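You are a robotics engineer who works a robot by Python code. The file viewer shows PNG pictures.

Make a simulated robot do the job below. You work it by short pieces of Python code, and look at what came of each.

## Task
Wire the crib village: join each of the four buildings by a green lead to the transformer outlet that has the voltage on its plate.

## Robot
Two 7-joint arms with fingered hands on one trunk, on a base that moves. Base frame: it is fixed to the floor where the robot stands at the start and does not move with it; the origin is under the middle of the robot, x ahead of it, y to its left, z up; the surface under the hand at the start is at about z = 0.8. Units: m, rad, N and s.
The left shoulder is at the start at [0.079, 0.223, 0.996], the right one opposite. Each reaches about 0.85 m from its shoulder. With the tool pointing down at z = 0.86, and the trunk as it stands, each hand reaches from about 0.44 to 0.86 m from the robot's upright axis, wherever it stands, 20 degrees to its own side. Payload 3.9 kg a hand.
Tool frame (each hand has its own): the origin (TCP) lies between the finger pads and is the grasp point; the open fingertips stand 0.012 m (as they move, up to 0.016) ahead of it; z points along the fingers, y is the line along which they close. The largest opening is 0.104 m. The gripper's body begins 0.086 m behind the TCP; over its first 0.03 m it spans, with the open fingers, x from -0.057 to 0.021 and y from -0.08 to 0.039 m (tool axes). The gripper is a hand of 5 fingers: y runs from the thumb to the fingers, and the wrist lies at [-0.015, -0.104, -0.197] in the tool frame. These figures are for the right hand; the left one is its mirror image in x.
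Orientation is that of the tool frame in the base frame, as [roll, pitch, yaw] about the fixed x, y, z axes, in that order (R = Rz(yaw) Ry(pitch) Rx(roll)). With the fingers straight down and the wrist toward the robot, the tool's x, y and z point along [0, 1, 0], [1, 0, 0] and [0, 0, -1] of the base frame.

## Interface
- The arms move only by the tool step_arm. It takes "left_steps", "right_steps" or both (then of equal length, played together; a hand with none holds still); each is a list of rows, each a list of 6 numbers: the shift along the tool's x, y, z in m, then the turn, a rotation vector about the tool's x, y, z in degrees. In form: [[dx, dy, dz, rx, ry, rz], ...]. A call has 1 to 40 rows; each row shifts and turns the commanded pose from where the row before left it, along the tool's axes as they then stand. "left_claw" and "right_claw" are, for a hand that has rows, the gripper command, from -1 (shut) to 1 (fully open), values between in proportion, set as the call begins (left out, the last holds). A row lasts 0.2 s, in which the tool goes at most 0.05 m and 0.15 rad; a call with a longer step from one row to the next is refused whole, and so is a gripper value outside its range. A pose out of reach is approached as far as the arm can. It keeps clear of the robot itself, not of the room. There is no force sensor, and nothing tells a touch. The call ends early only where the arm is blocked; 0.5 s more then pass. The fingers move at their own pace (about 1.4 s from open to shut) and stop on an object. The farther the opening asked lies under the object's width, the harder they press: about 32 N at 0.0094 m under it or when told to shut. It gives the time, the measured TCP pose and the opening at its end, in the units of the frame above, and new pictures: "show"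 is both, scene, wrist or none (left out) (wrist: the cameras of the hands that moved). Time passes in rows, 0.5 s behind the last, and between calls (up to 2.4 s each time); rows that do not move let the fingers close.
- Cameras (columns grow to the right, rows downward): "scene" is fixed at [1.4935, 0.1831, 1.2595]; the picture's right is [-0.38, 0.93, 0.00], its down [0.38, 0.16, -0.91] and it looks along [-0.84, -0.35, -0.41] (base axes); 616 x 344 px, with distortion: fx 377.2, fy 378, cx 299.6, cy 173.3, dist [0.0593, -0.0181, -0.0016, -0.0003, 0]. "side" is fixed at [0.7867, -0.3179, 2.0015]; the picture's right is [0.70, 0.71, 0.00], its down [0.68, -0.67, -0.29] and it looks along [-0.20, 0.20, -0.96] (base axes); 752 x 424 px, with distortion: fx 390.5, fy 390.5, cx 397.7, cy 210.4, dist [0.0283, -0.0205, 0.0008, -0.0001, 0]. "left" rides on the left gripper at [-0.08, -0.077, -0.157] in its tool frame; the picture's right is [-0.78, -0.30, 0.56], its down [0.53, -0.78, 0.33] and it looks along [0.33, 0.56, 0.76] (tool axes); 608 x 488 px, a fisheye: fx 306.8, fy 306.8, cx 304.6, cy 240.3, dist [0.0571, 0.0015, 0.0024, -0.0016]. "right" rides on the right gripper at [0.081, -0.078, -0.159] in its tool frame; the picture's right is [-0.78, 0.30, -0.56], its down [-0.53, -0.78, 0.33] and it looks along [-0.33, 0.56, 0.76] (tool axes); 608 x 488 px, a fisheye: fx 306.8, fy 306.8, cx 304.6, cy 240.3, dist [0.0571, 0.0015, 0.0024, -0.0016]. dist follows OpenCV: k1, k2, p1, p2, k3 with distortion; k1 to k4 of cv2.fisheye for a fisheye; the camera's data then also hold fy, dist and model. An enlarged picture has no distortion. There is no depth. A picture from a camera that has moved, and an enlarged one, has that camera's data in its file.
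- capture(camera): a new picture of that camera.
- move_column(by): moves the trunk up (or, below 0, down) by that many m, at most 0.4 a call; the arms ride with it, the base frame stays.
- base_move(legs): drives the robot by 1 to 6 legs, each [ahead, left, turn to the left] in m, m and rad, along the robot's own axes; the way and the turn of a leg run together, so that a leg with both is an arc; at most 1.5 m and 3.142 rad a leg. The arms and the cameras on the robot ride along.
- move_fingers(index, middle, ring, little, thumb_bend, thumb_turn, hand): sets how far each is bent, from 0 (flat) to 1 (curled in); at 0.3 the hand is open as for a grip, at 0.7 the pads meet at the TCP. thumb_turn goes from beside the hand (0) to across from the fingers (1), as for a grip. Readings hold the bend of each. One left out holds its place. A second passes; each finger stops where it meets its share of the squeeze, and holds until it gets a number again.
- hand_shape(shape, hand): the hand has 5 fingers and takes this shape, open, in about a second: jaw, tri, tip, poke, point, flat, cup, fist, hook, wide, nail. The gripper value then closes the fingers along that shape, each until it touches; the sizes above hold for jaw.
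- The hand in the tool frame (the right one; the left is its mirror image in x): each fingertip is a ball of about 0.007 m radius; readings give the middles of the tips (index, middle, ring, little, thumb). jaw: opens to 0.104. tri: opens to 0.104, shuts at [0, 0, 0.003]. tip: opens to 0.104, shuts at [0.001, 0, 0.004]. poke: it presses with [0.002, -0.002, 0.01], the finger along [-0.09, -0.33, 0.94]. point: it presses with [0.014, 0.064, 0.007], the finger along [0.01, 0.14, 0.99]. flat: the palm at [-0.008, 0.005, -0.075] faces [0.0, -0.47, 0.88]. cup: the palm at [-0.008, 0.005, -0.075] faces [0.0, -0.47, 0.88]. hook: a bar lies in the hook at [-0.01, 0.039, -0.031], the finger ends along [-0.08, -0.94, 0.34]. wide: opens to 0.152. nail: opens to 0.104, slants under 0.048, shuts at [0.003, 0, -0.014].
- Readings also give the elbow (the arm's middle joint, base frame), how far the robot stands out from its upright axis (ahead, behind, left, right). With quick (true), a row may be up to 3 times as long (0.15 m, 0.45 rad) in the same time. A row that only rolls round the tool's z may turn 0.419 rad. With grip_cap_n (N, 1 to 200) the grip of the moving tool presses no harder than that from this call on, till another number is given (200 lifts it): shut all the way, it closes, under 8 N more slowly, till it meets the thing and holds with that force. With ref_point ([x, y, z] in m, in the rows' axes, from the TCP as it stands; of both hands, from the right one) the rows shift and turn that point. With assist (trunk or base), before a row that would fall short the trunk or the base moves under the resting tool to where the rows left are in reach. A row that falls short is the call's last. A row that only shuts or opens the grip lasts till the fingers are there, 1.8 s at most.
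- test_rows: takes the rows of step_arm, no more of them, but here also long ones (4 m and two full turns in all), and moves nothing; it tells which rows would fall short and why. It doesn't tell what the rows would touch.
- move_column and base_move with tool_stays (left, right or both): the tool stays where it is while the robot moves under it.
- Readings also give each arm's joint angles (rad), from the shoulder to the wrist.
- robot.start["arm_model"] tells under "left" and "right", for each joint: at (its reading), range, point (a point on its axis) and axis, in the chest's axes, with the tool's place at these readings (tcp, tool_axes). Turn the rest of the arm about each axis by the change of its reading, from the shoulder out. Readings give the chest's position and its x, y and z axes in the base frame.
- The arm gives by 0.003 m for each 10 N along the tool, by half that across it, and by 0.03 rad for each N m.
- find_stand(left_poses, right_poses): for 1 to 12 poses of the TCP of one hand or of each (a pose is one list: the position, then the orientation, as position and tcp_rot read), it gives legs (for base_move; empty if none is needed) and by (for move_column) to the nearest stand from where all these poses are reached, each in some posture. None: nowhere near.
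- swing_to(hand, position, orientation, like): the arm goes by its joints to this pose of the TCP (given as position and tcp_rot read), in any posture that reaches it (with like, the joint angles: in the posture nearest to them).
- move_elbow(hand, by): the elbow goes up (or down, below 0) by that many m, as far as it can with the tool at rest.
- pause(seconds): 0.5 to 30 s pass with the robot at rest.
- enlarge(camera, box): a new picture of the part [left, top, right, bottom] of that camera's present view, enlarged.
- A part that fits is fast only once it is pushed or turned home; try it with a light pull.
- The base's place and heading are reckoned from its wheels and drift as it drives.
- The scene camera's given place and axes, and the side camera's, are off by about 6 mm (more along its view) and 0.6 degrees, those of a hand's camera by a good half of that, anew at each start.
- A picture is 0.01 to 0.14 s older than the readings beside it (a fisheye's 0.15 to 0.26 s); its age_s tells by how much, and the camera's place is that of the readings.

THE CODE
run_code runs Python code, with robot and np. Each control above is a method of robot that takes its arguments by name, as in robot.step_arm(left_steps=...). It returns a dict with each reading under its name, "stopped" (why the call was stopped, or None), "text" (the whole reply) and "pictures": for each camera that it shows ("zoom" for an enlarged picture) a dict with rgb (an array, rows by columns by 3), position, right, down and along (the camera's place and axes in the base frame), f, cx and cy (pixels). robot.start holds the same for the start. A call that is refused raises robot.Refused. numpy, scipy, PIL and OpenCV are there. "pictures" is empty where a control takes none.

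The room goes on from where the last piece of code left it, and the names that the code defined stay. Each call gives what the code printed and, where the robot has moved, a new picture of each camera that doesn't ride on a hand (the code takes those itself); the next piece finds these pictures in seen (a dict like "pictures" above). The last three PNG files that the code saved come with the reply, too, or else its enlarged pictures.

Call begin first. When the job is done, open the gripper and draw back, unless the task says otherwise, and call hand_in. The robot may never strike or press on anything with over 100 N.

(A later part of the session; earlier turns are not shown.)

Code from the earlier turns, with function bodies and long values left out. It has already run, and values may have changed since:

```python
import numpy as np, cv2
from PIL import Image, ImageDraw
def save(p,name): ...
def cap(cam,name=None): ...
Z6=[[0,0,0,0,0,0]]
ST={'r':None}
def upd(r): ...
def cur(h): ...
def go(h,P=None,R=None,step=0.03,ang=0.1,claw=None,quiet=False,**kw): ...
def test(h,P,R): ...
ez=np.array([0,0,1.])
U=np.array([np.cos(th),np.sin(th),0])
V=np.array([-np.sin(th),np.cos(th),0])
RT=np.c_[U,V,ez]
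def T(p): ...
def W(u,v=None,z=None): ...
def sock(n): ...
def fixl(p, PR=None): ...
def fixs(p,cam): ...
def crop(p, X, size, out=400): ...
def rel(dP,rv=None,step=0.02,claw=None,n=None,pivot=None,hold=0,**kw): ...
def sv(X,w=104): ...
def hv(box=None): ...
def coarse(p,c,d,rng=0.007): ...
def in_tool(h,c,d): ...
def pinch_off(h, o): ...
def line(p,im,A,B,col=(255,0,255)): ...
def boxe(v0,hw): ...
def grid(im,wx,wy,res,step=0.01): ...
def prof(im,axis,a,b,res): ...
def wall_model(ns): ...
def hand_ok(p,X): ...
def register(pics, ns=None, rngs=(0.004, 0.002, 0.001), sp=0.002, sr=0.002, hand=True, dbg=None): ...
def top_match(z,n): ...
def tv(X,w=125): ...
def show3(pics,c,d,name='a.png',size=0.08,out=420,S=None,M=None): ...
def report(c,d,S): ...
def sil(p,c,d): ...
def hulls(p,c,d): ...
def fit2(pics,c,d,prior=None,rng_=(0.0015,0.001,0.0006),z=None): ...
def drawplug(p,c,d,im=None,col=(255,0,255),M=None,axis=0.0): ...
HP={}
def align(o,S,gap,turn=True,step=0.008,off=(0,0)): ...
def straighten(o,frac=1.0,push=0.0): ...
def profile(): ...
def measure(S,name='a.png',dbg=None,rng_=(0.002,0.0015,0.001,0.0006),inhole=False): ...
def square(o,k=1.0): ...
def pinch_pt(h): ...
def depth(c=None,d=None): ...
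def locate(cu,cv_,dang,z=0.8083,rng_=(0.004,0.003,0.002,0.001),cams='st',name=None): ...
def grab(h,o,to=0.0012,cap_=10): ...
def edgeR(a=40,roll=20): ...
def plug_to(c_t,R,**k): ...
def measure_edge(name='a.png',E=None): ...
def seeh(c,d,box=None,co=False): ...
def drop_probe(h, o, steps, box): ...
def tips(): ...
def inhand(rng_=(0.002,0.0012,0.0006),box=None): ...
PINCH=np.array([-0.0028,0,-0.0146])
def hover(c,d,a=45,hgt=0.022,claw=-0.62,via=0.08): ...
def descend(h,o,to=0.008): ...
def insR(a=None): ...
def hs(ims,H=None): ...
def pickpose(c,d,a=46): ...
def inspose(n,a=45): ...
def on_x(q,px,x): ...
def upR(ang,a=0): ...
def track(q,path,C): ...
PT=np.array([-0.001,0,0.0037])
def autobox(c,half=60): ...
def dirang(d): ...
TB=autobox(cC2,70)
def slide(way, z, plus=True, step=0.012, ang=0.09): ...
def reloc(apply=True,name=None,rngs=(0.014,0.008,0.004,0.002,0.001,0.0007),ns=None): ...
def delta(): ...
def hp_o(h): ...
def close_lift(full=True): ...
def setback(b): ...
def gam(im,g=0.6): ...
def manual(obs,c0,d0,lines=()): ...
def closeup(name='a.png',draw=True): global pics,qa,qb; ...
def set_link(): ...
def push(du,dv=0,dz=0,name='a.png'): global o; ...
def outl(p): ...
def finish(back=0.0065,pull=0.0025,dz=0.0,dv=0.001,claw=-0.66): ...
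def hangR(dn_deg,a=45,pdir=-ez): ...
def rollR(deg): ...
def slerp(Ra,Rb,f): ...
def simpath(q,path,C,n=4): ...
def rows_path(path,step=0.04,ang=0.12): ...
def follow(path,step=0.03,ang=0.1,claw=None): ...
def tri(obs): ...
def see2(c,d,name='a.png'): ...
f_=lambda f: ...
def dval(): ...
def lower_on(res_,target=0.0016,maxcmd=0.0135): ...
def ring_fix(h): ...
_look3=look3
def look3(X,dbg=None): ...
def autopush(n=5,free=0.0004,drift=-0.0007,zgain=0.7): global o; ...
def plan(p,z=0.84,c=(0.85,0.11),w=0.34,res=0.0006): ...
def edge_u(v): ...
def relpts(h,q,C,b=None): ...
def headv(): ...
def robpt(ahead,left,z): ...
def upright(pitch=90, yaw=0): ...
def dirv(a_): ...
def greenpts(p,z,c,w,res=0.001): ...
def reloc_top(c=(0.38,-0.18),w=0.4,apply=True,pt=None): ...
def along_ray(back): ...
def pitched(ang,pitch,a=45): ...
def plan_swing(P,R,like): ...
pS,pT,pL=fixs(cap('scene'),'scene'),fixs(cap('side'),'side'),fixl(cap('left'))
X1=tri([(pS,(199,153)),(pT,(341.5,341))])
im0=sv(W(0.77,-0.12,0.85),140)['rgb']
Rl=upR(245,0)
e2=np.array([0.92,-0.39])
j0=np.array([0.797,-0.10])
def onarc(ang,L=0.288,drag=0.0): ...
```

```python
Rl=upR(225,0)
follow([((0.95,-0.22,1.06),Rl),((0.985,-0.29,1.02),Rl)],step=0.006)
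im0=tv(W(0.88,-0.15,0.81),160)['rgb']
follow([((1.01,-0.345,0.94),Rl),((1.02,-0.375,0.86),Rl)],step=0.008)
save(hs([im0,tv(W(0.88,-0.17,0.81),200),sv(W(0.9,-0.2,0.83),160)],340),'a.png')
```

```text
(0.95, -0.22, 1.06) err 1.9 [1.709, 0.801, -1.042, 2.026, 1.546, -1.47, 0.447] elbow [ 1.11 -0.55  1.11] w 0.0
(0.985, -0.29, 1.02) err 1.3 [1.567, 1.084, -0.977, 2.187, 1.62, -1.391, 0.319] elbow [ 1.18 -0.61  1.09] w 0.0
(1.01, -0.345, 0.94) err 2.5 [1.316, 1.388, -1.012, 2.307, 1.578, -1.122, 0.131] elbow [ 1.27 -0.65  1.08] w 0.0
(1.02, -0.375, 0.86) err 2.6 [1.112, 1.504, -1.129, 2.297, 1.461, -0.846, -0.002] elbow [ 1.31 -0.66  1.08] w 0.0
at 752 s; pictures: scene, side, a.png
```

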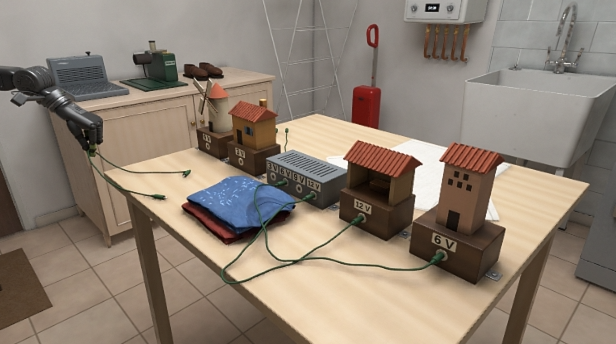

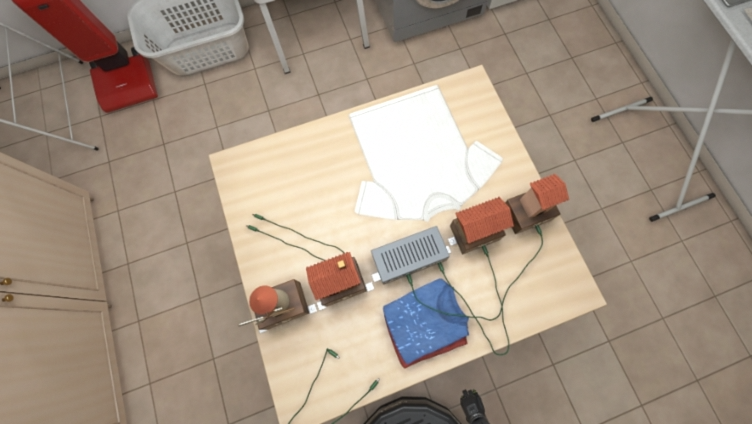

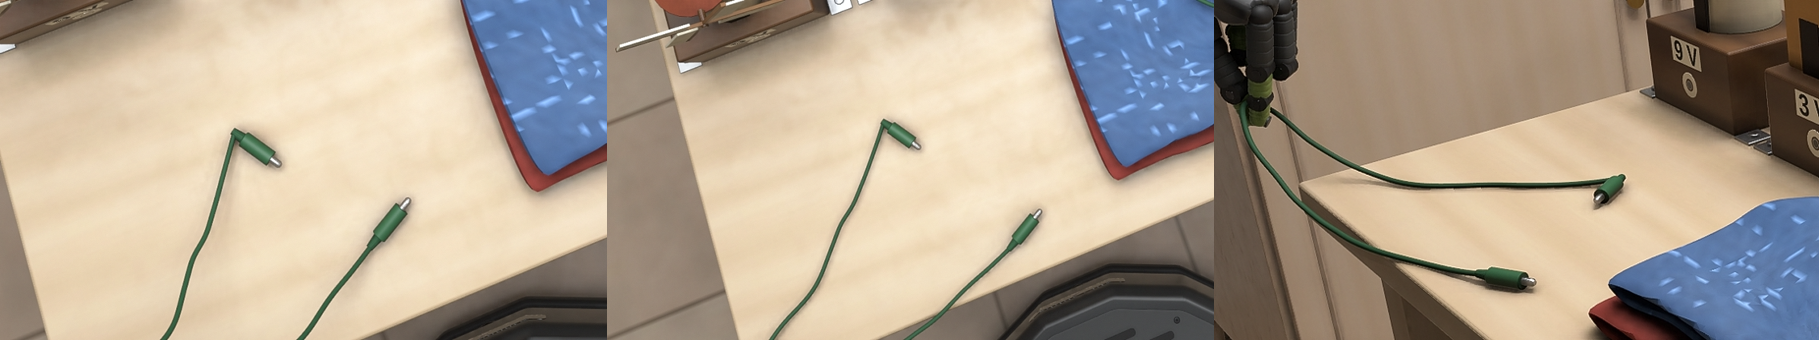

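```python
follow([((0.985,-0.355,0.835),Rl),((0.975,-0.345,0.8145),Rl)],step=0.005)
r=upd(robot.step_arm(left_steps=Z6,left_claw=-0.6,grip_cap_n=200)); r=upd(robot.pause(seconds=0.5))
rel(ez*0.04,step=0.008); im0=sv(W(0.95,-0.3,0.83),140)['rgb']; rel(ez*0.08,step=0.02)
save(hs([im0,plan(tv(W(0.86,-0.17,0.81),240),0.806,c=(0.86,-0.17),w=0.46,res=0.001)],460),'a.png')
```

```text
(0.985, -0.355, 0.835) err 1.2 [1.094, 1.346, -1.148, 2.196, 1.353, -0.876, 0.037] elbow [ 1.27 -0.65  1.05] w 0.0
(0.975, -0.345, 0.8145) err 2.6 [1.154, 1.304, -1.255, 2.162, 1.307, -0.836, 0.075] elbow [ 1.25 -0.64  1.04] w 0.0
at 761 s; pictures: scene, side, a.png
```

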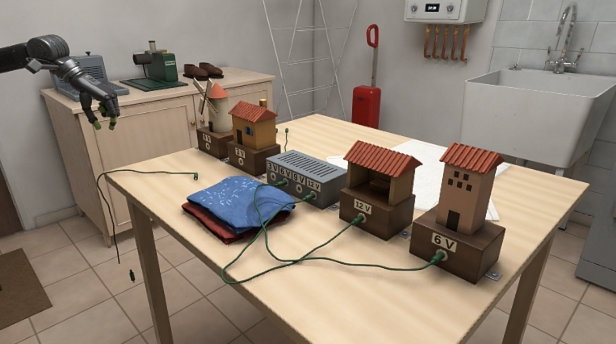

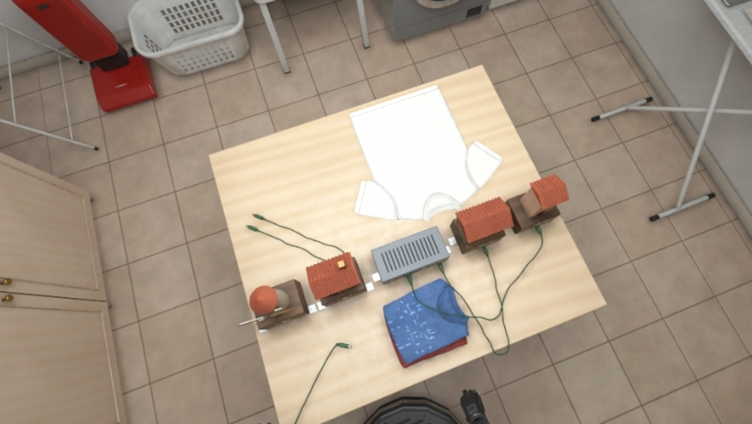

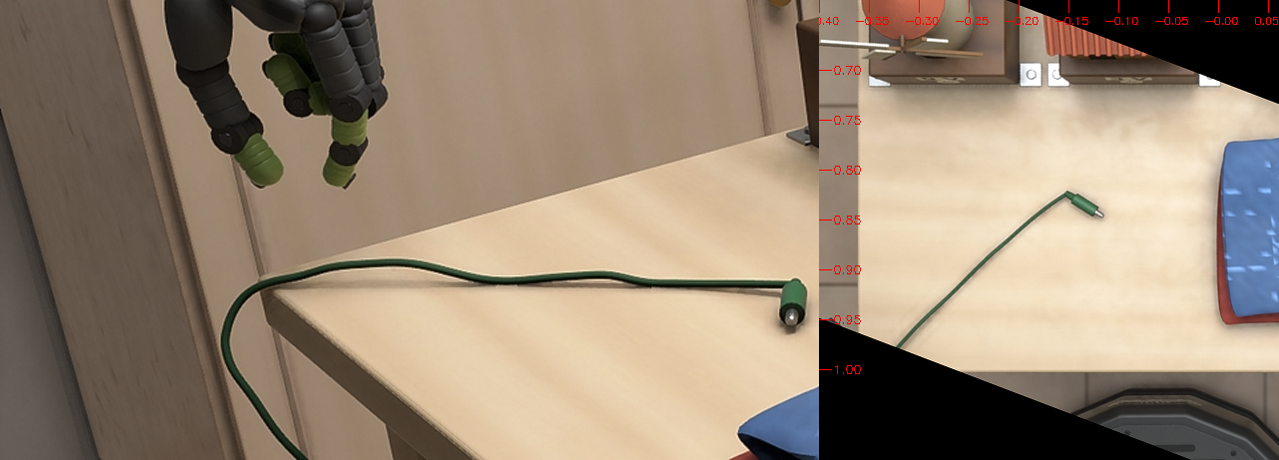

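```python
pt=tv(W(0.88,-0.2,0.81),200); ps=sv(W(1.0,-0.25,0.72),260)
c,d=locate(0.835,-0.135,55,cams='st')
save(hs([plan(pt,0.806,c=(0.88,-0.22),w=0.36,res=0.0008),ps],450),'a.png'); save(cap('left'),'b.png'); print(T(cur('left')[0]))
```

```text
plug [ 0.8347 -0.133   0.8094] dir 57.5 [29, 52] med 1.10
[ 0.9744 -0.3453  0.9353]
at 766 s; pictures: a.png, b.png
```

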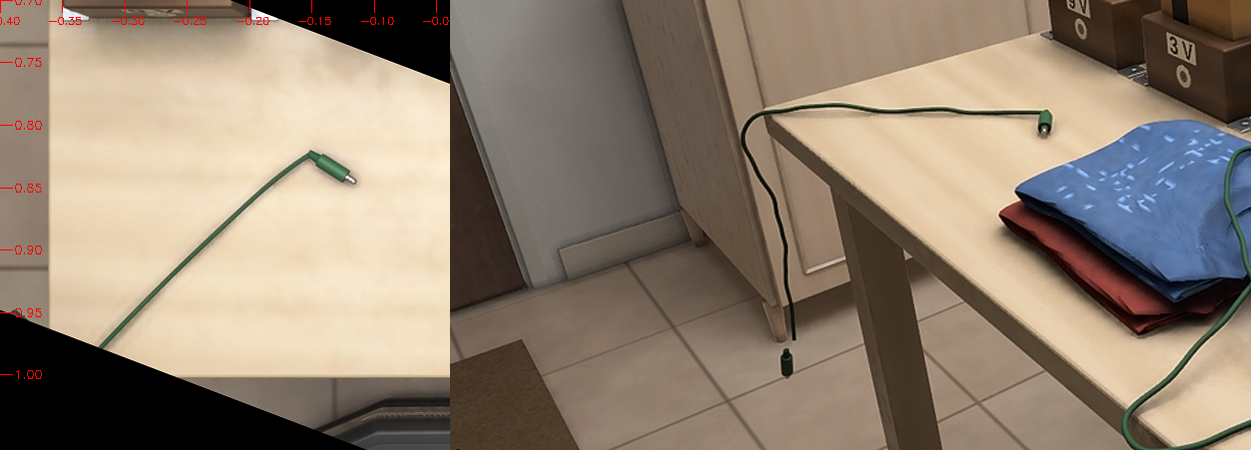

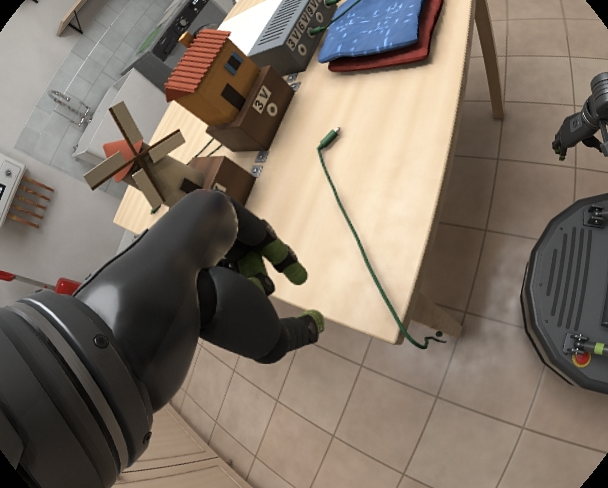

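```python
def tip_hover(c,d,plus=True,via=0.10):
    global TB
    Rg=upR(dirang(d)+(180 if plus else 0),0); Pg=c-Rg@PT
    pth=[(tuple(T(Pg+ez*via).round(4)),Rg),(tuple(T(Pg+ez*0.02).round(4)),Rg)]
    rows,ends=rows_path(pth,0.05,0.15); t_=robot.test_rows(left_steps=rows)['text']
    if not t_.startswith('every'): print(t_); return None
    if not follow(pth,claw=-0.56,step=0.025): return None
    TB=autobox(c,70); h,o=seeh(c,d,TB,co=True); print('shift',((o['c']-c)@RT*1000).round(1),o['n'],'plug in tool',(in_tool(h,o['c'],o['d'])[0]*1000).round(1))
    return h,o
def tip_lower(h,o):
    ct=in_tool(h,o['c'],o['d'])[0]
    rel(h['tool'][1]@(ct-np.array([-0.001,-0.0005,0.0145])),step=0.006,hold=1)
    h,o=seeh(o['c'],o['d'],TB); HP['c'],HP['d']=in_tool(h,o['c'],o['d']); print('plug in tool',(HP['c']*1000).round(1),o['n']); stall=0; tot=0
    while stall<2 and tot<0.012 and HP['c'][2]>0.008:
        z0=HP['c'][2]; s_=0.003 if z0>0.0135 else 0.0015; h,q_,o2=drop_probe(h,hp_o(h),[s_],TB); tot+=s_; stall=stall+1 if (z0-HP['c'][2]<0.0005 and z0<0.0125) else 0
    print((HP['c']*1000).round(1)); return h
c[2]=0.8083; res_=tip_hover(c,d)
if res_:
    h=tip_lower(*res_); Pt,Rt=h['tool']
    save(hs([drawplug(h,Pt+Rt@HP['c'],Rt@HP['d']),sv(c+ez*0.02,104)],400),'a.png')
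```

```text
(np.float64(0.8342), np.float64(-0.1338), np.float64(0.912)) err 1.5 [1.484, 0.475, -1.251, 1.691, 1.058, -1.276, 0.604] elbow [ 1.05 -0.47  1.04] w 0.0237
(np.float64(0.8342), np.float64(-0.1338), np.float64(0.832)) err 2.5 [1.351, 0.478, -1.325, 1.662, 0.929, -1.14, 0.616] elbow [ 1.06 -0.47  1.  ] w 0.0237
shift [ 1.  -1.3 -3. ] [28] plug in tool [-0.8 -2.9 24. ]
plug in tool [-0.1  0.  16.3] [31]
  cmd 3.0 got 3.6 side [-0.1  0.4 -0. ] [27] z 0.8175
  cmd 1.5 got 1.0 side [ 0.4 -0.1 -0. ] [28] z 0.8166
  cmd 1.5 got 1.9 side [-0.   0.2 -0. ] [27] z 0.8156
  cmd 1.5 got 1.6 side [ 0.1  0.2 -0. ] [28] z 0.8134
  cmd 1.5 got 0.9 side [ 0.2 -0.  -0. ] [28] z 0.8131
[0.6 0.6 7.3]
at 777 s; pictures: scene, side, a.png
```

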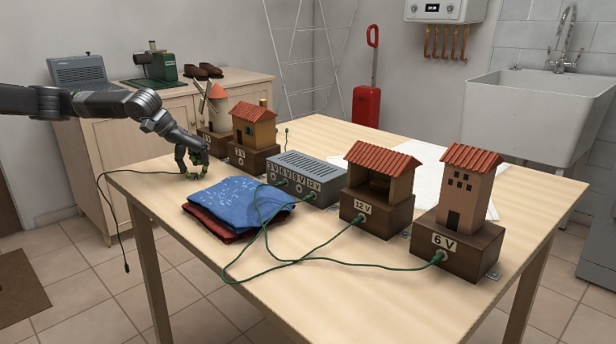

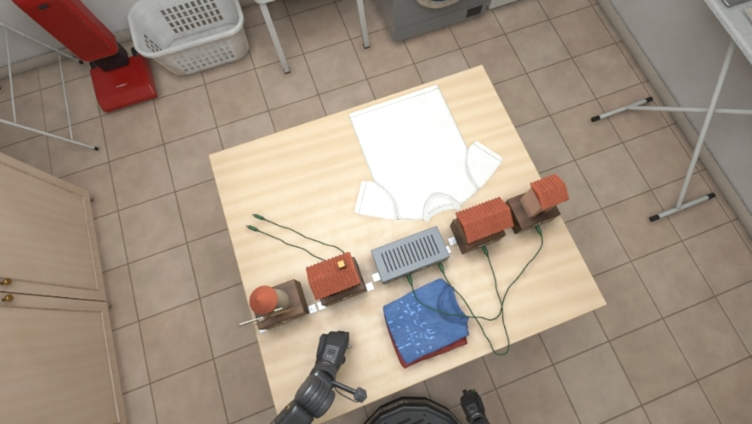

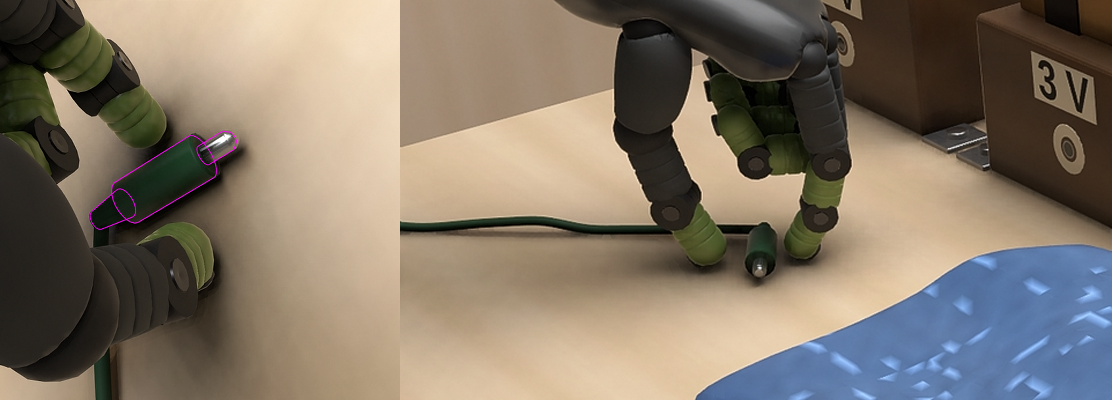

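```python
def tip_close():
    r=upd(robot.step_arm(left_steps=Z6,left_claw=-1,grip_cap_n=6)); r=upd(robot.pause(seconds=0.8)); print('closed',r['left_grip_width'])
    r=rel([0,0,0.005],step=0.003,hold=1); print('lifted',r['left_grip_width']); return cur('left')[0][2]
zc=tip_close()
if ST['r']['left_grip_width']>0.004:
    slide([(0.826,-0.128,90),(0.812,-0.112,125),(0.784,-0.078,145)],zc+0.0005,step=0.008,ang=0.07)
    save(hs([hv(TB),sv(W(0.85,-0.15,0.8),200)],400),'a.png')
```

```text
closed 0.0071
lifted 0.0071
[ 0.7862 -0.0775  0.8191] 0.0068 [1.422, -0.199, -1.363, 0.846, 0.595, -1.817, 1.88]
at 786 s; pictures: scene, side, a.png
```

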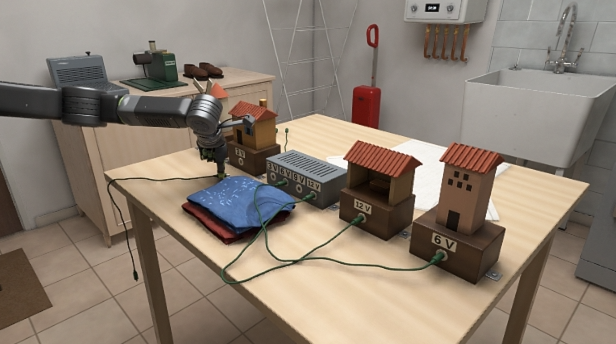

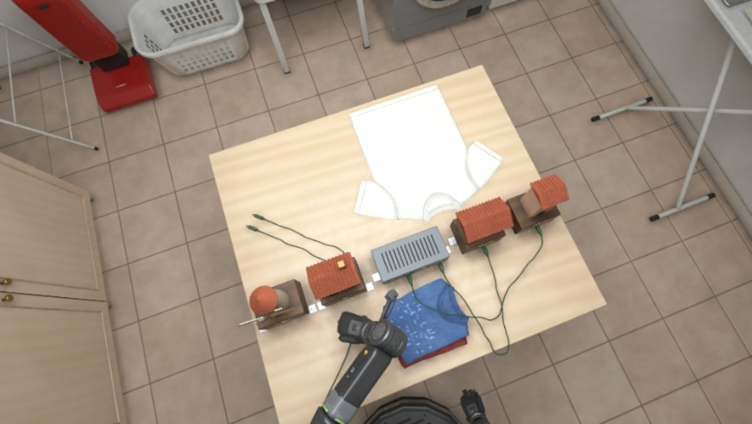

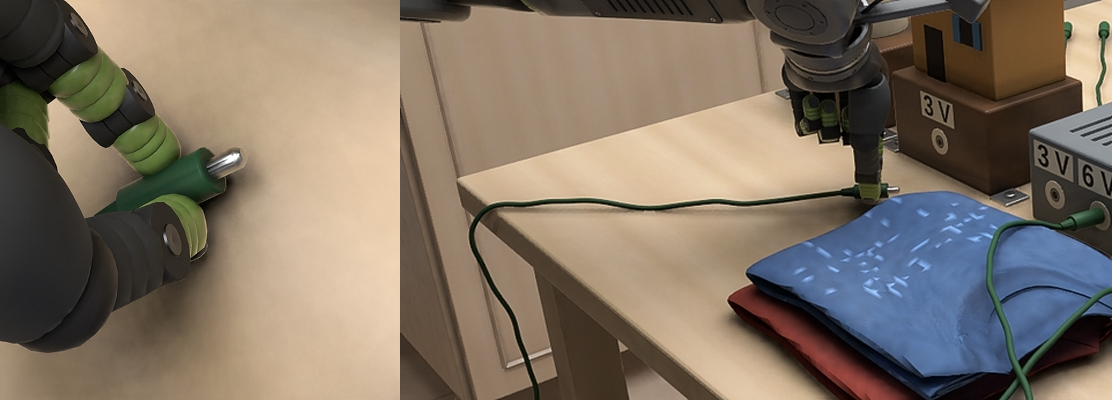

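```python
rel(-ez*0.0035,step=0.002,hold=1)
r=upd(robot.step_arm(left_steps=Z6,left_claw=-0.7)); r=upd(robot.pause(seconds=1.0)); im0=hv(TB)['rgb']
r=upd(robot.step_arm(left_steps=Z6,left_claw=-0.56,grip_cap_n=200))
rel(ez*0.03,step=0.01); rel(ez*0.07+U*0.04,step=0.03)
follow([((0.88,-0.14,0.95),upR(160,25))])
r=upd(robot.hand_shape(shape='nail',hand='left')); r=upd(robot.step_arm(left_steps=Z6,left_claw=-0.62))
c,d=locate(0.786,-0.078,140,cams='t',name='b.png'); save(im0,'a.png'); print(ST['r']['left_joint angles'])
```

```text
(0.88, -0.14, 0.95) err 1.1 [1.836, 0.654, -1.658, 1.714, 2.028, -0.859, -1.159] elbow [ 1.08 -0.52  1.13] w 0.0237
plug [ 0.7876 -0.0763  0.8083] dir 130.0 [54] med 0.19
[1.838, 0.654, -1.658, 1.714, 2.026, -0.86, -1.152]
at 803 s; pictures: scene, side, b.png, a.png
```

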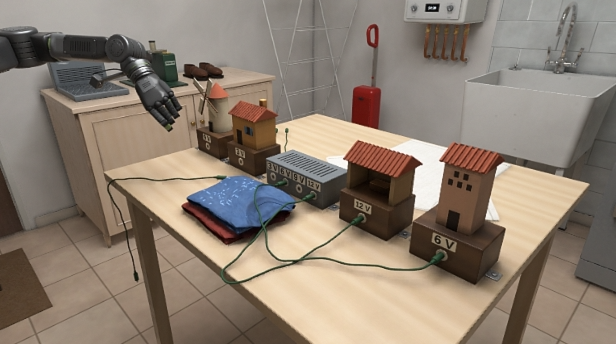

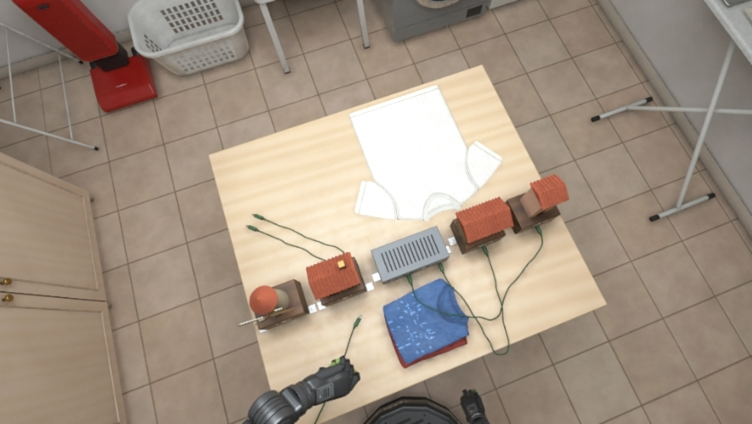

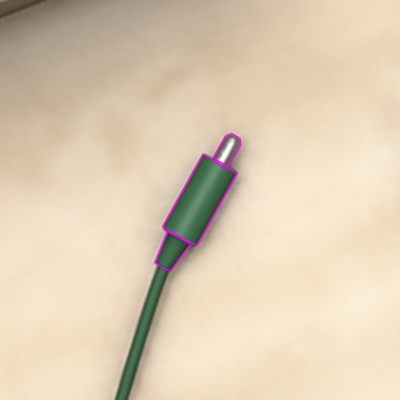

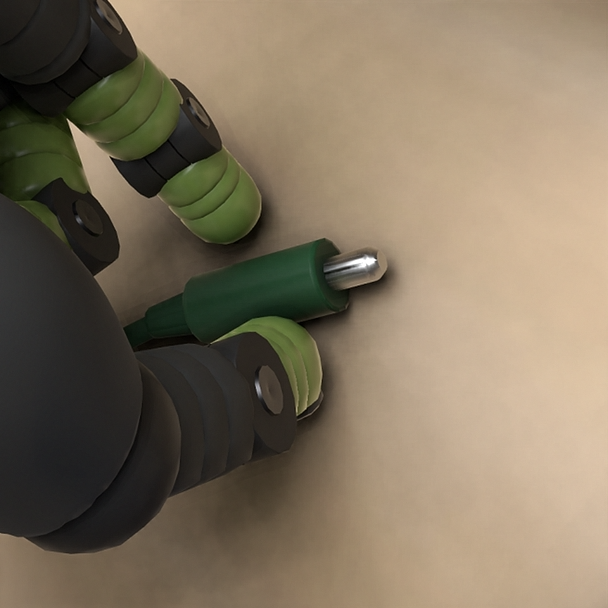

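```python
BACK=0.006
P,R=pickpose(c,d); t_=test('left',P+ez*0.06,R); print(t_[:200])
res_=hover(c,d,46,via=0.07) if t_.startswith('every') else None
if res_:
    save(hs([np.array(Image.open('a.png')),tv(c,125),sv(c+ez*0.02,104)],400),'a.png')
```

```text
every row is in reach
left fingertips at the last pose, as now bent (base frame): [[0.684, -0.41, 0.866], [0.669, -0.432, 0.897], [0.665, -0.427, 0.915], [0.662, -0.424, 0.928], [0.652, -0.421, 0.868]
left at [ 0.6636 -0.4048  0.8684] err [-1.542  -0.2721 -1.7831] ang [-0.15  0.1   0.13] w 0.0196 q [1.457, 0.312, -1.386, 1.019, 2.231, -1.093, -2.285]
left at [ 0.6665 -0.4044  0.8217] err [ 1.358   0.1279 -0.4831] ang [-0.27  0.11  0.  ] w 0.0196 q [1.395, 0.291, -1.403, 0.972, 2.234, -1.065, -2.367]
apparent shift [-1.8 -0.9 -1.2] [22] pinch off [-6.4  2.8 23.8]
at 806 s; pictures: scene, side, a.png
```

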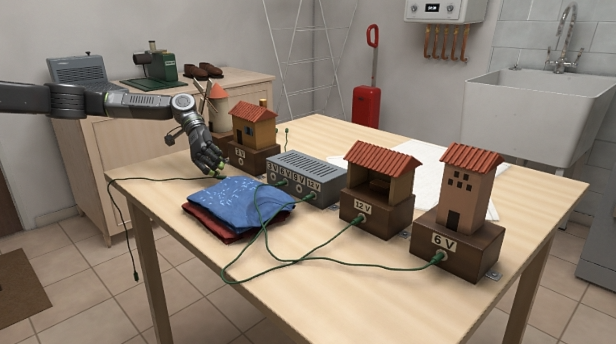

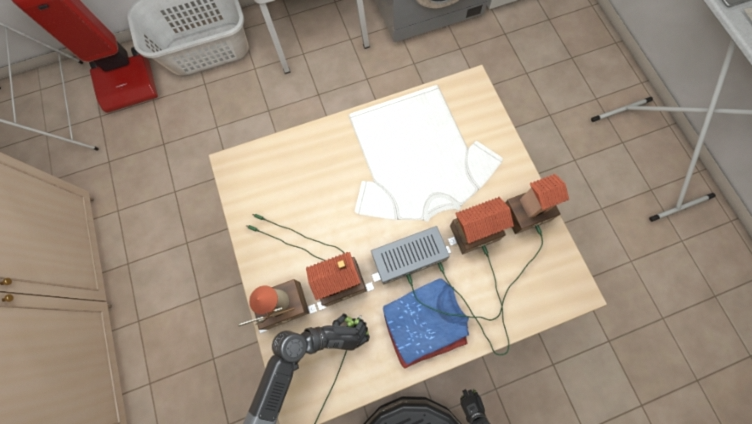

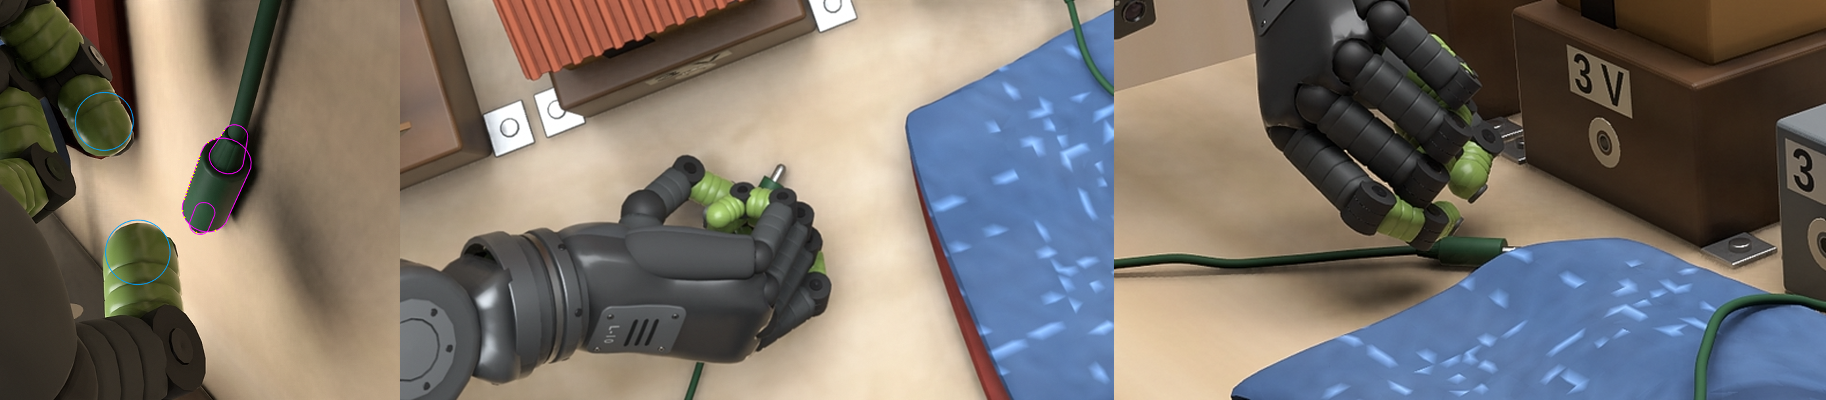

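```python
def close_lift(cap_=12,lift=0.012):
    r=upd(robot.step_arm(left_steps=Z6,left_claw=-1,grip_cap_n=5)); r=upd(robot.pause(seconds=0.8)); print('closed',r['left_grip_width'],np.array(r['left_fingertips'])[[0,4]].tolist())
    r=rel([0,0,lift],step=0.004,hold=1); h,o=inhand(); print(delta())
    r=upd(robot.step_arm(left_steps=Z6,left_claw=-1,grip_cap_n=cap_)); h,o=inhand(); print(delta(),np.array(r['left_fingertips'])[[0,4]].tolist())
    return h,o
h=lower_on(res_)
if abs(float(delta().split()[3])-6)<3 and dval()<0.0032:
    h,o=close_lift(); setback(0.006)
Pt,Rt=h['tool']
save(hs([drawplug(h,Pt+Rt@HP['c'],Rt@HP['d']),tv(c,125),sv(c+ez*0.02,104)],400),'a.png')
```

```text
pinch off [-4.2  1.1  9.4] [19]
  cmd 3.0 got 3.3 side [-0.1  0.2 -0.1] [19] z 0.8032
  cmd 2.5 got 1.2 side [0. 0. 0.] [19] z 0.8013
  cmd 1.8 got 3.2 side [-0.   0.1 -0. ] [18] z 0.8002
delta 1.6 back 3.6 side 0.6 cmd 0.007365831487625225
closed 0.0085 [[-0.0032, 0.0107, -0.0143], [-0.0022, -0.0124, -0.0161]]
in hand [ 1.2 -1.3 -5.7] [0.715 0.016 0.699] a 44 delta 3.2 sep 23.5 [19] w 0.0067
delta 3.2 back 8.4 side 0.1
in hand [ 1.4 -1.  -4.9] [ 0.715 -0.008  0.699] a 44 delta 3.9 sep 23.3 [18] w 0.0075
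delta 3.9 back 9.3 side -0.4 [[-0.0032, 0.0103, -0.0138], [-0.002, -0.013, -0.0146]]
at 813 s; pictures: scene, side, a.png
```

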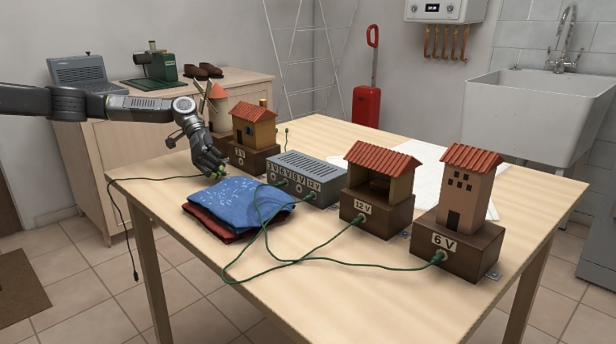

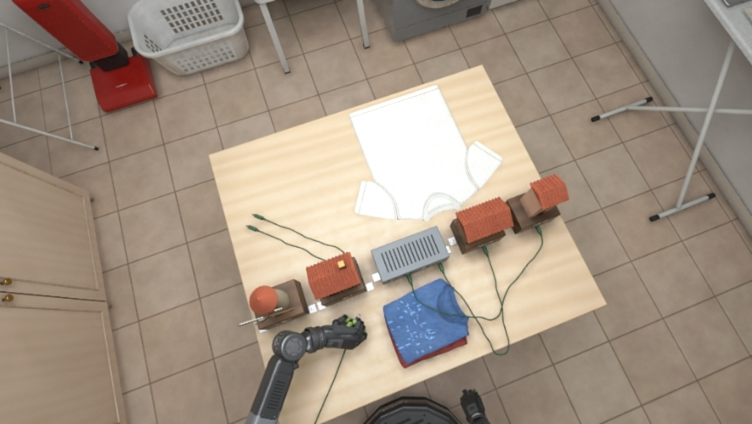

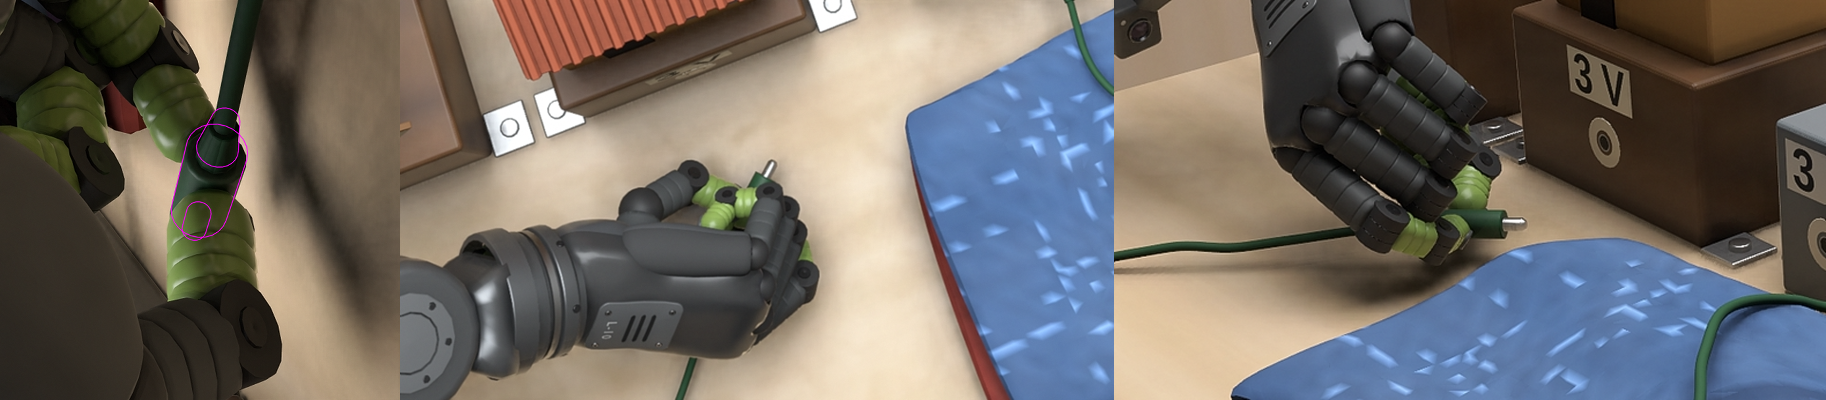

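```python
S=sock('house')
plug_to(S+U*0.058+ez*0.003,insR(44),step=0.012,ang=0.07)
plug_to(S+U*0.035+ez*0.001,insR(44),step=0.008)
o=measure(S,rng_=(0.003,0.002,0.001,0.0006)); print(delta())
```

```text
left at [ 0.646  -0.4119  0.8275] err [ 0.711  -1.135  -0.5794] ang [ 0.52 -0.21 -0.39] w 0.0066 q [1.585, 0.41, -1.792, 1.517, 0.904, -0.426, -0.295]
left at [ 0.6232 -0.4017  0.8262] err [-0.7745  0.4226  0.1206] ang [-0.22 -0.15  0.18] w 0.0065 q [1.62, 0.354, -1.845, 1.401, 1.04, -0.375, -0.393]
reg shift [ 1.5  1.1 -0.9] rot [-0.08 -0.03 -0.09] n [230, 0] inl 226 med 0.25
 n [16, 7, 3] med 0.18 cam [0.3 0.6 0.1] in tool [-1.6 -3.2 -8.1] [0.759 0.078 0.646] w 0.0065 tcp [746.1 -81.8 826.3]
tip rel socket (u,v,z) mm [15.93  1.79  1.51]  yaw -4.4 pitch 3.3
delta 3.6 back 4.9 side 1.3
at 818 s; pictures: scene, side, a.png
```

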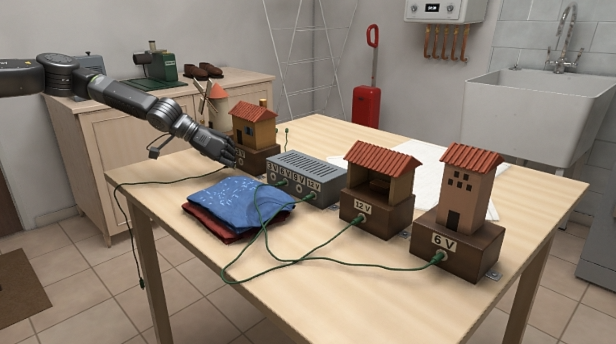

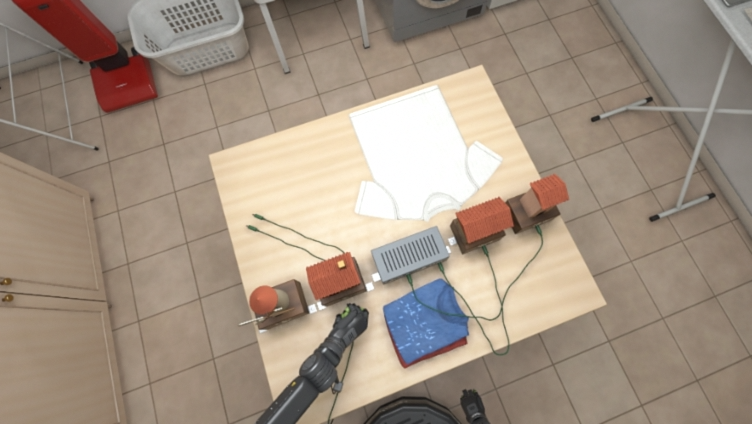

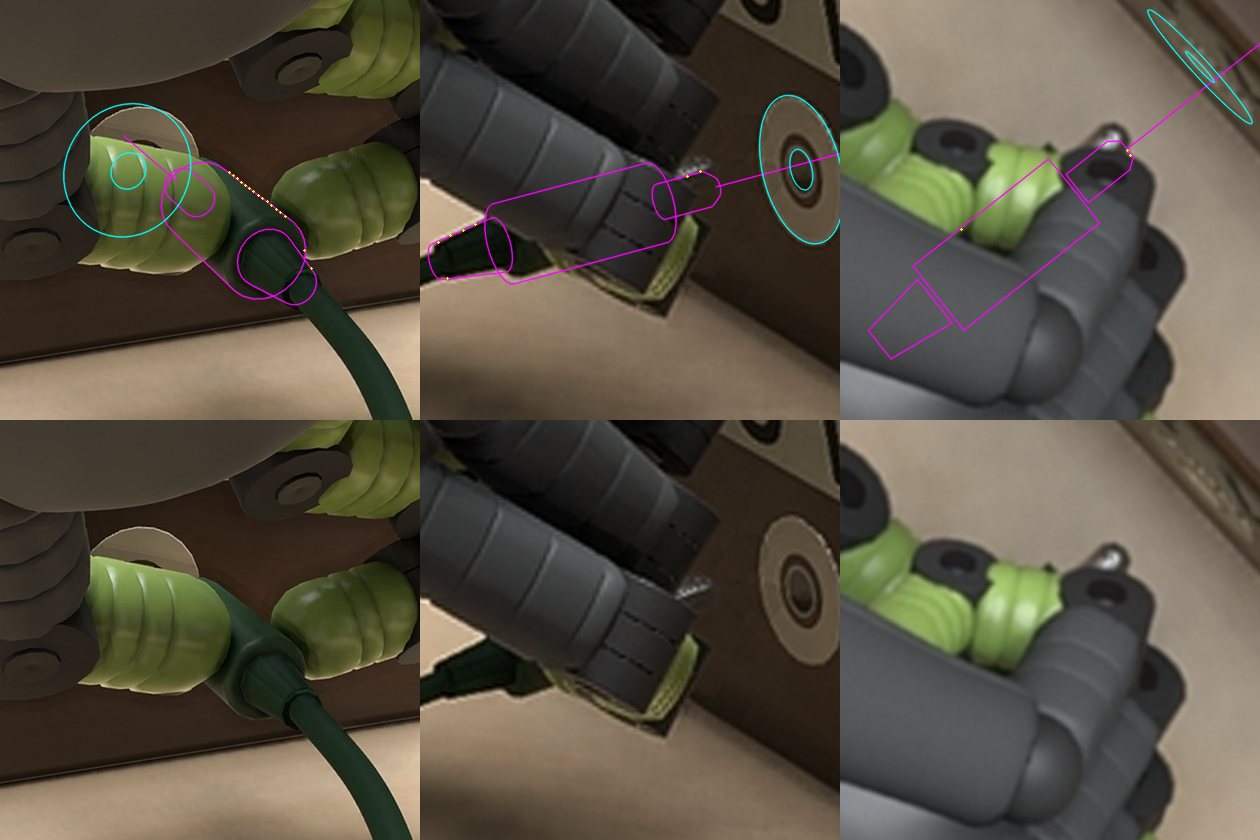

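```python
RINGFIX=False; RB_=np.zeros(3)
def look3(X,dbg=None):
    global RB_
    h,ps,pt=_look3(X,dbg)
    h['position']=h['position']+RB_; h['tool']=(h['tool'][0]+RB_,h['tool'][1])
    if RINGFIX:
        sh,n=ring_fix(h); print('ring fix',(sh@RT*1000).round(1),n); h['position']=h['position']+sh; h['tool']=(h['tool'][0]+sh,h['tool'][1]); RB_=RB_+sh
    return h,ps,pt
RINGFIX=True; pics=look3(S+U*0.02); RINGFIX=False
Xc=o['c']+o['d']*0.008; q1,q2=crop(pics[1],Xc,0.06,420),crop(pics[2],Xc,0.06,420)
Xt=tri([(q1,(698-420,171)),(q2,(1109-840,139))]); print(((Xt-S)@RT*1000).round(1))
Pt,Rt=pics[0]['tool']; ft=np.array(ST['r']['left_fingertips'])[[0,4]].mean(0)
rear=o['c']-o['d']*0.013; d1=(Xt-rear)/np.linalg.norm(Xt-rear); c1=Xt-d1*0.0194; HP['c'],HP['d']=in_tool(pics[0],c1,d1)
o=measure(S,rng_=(0.0015,0.001,0.0006)); print(delta())
```

```text
reg shift [ 1.2  0.9 -0.5] rot [-0.04 -0.02 -0.08] n [230, 0] inl 226 med 0.31
ring fix [ 0.  -0.4  0.2] 23
tri [ 0.7321 -0.0858  0.8341] [array([ 0.9, -0. ]), array([-0.9,  0.2])]
[17.1 -0.8  3.3]
reg shift [ 1.2  0.9 -0.5] rot [-0.04 -0.02 -0.08] n [233, 0] inl 229 med 0.30
 n [19, 1, 10] med 0.30 cam [-0.1  0.   0.2] in tool [-1.  -3.9 -7.2] [0.855 0.075 0.514] w 0.0065 tcp [745.4 -83.  827.1]
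tip rel socket (u,v,z) mm [14.74 -0.17  5.74]  yaw -4.4 pitch 12.7
delta 4.8 back 5.1 side 2.0
at 822 s; pictures: a.png
```

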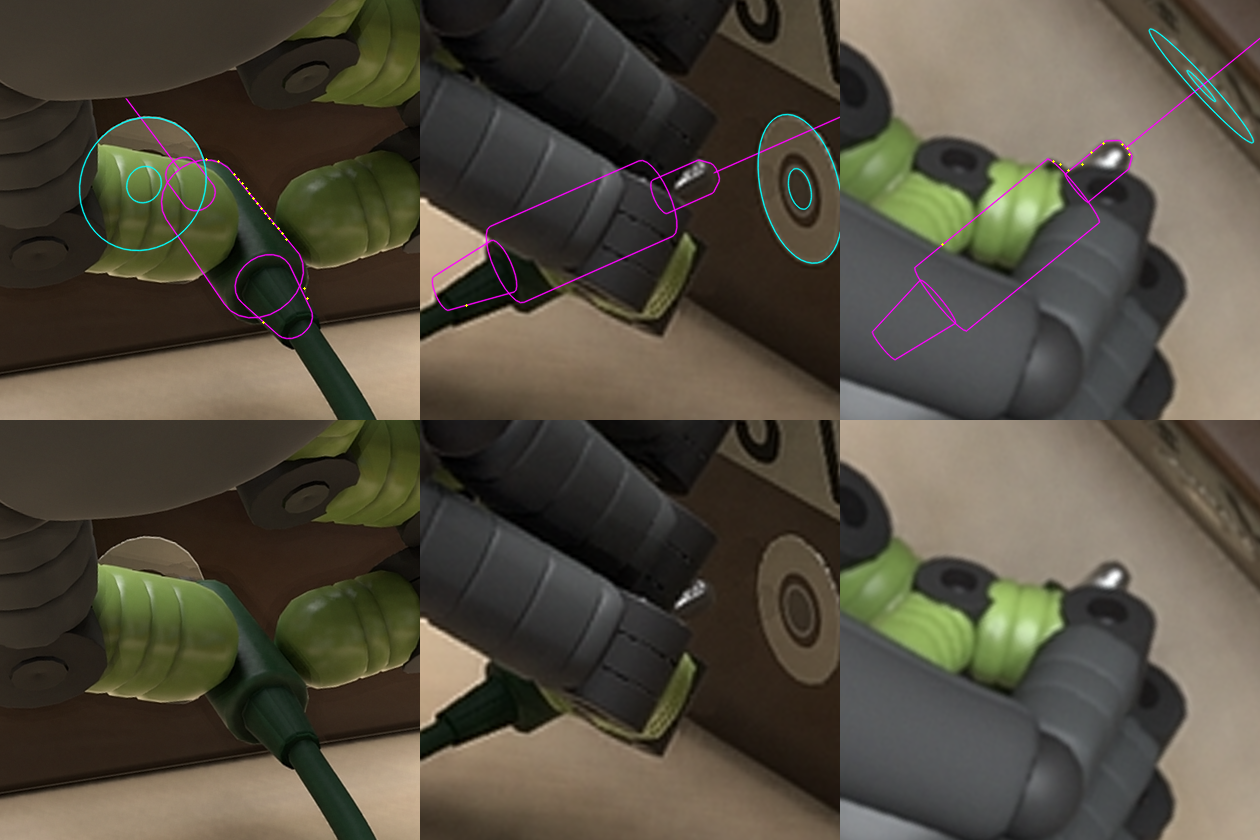

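```python
R48=upR(176,47); Pp=W(0.772,-0.085,0.8083+0.0085)-R48@PINCH
go('left',Pp+ez*0.012,R48,step=0.012); go('left',Pp-ez*0.003,R48,step=0.004)
r=upd(robot.step_arm(left_steps=Z6,left_claw=-0.62)); r=upd(robot.pause(seconds=0.5))
rel(ez*0.016,step=0.006,hold=1)
c=W(0.767,-0.085,0.8083); d=dirv(170)
h=hv([250,220,390,360]); ps=sv(c); pt=tv(c)
save(np.hstack([drawplug(crop(p,c,0.1,450),c,d) for p in (h,ps,pt)]),'a.png')
```

```text
left at [ 0.6393 -0.4063  0.8206] err [ 1.2348  0.9841 -0.2906] ang [-0.06  0.01  0.03] w 0.0062 q [1.578, 0.405, -1.822, 1.477, 0.923, -0.339, -0.389]
left at [ 0.6389 -0.4077  0.8086] err [ 0.8348 -0.4159  2.7094] ang [ 0.17 -0.23  0.09] w 0.0 q [1.548, 0.401, -1.82, 1.456, 0.902, -0.321, -0.389]
at 830 s; pictures: scene, side, a.png
```

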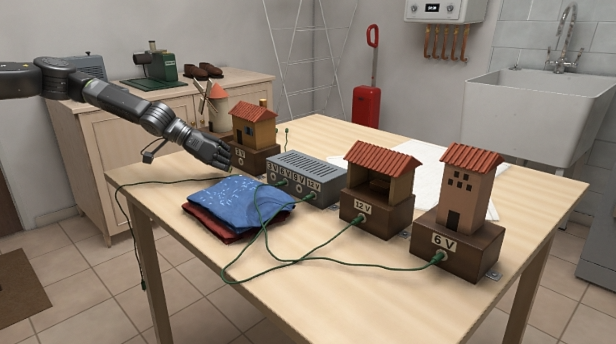

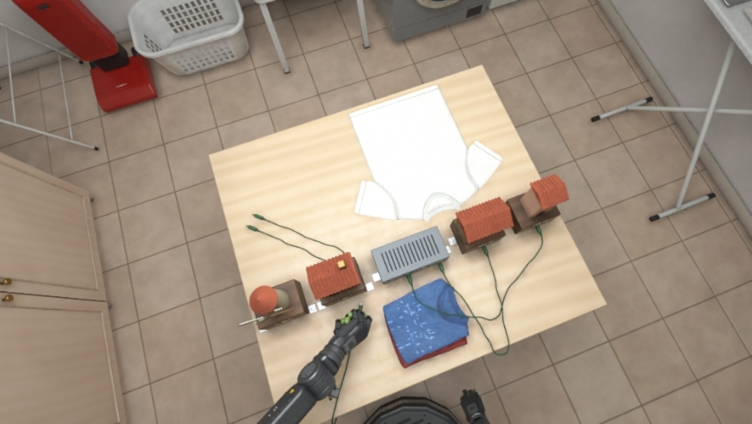

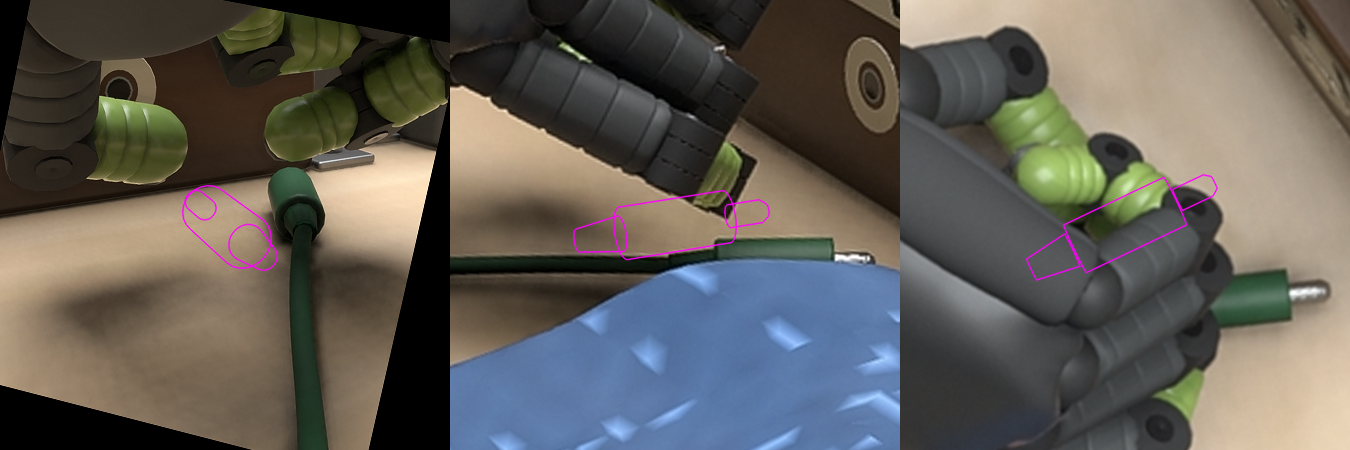

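```python
rel(ez*0.05+U*0.04-V*0.04,step=0.02,hold=1)
c,d=locate(0.762,-0.053,150,cams='t',name='b.png')
save(plan(tv(W(0.86,-0.17,0.81),240),0.806,c=(0.86,-0.15),w=0.44,res=0.0008),'a.png')
```

```text
plug [ 0.7578 -0.0571  0.8083] dir 150.9 [55] med 0.29
at 833 s; pictures: scene, side, b.png, a.png
```

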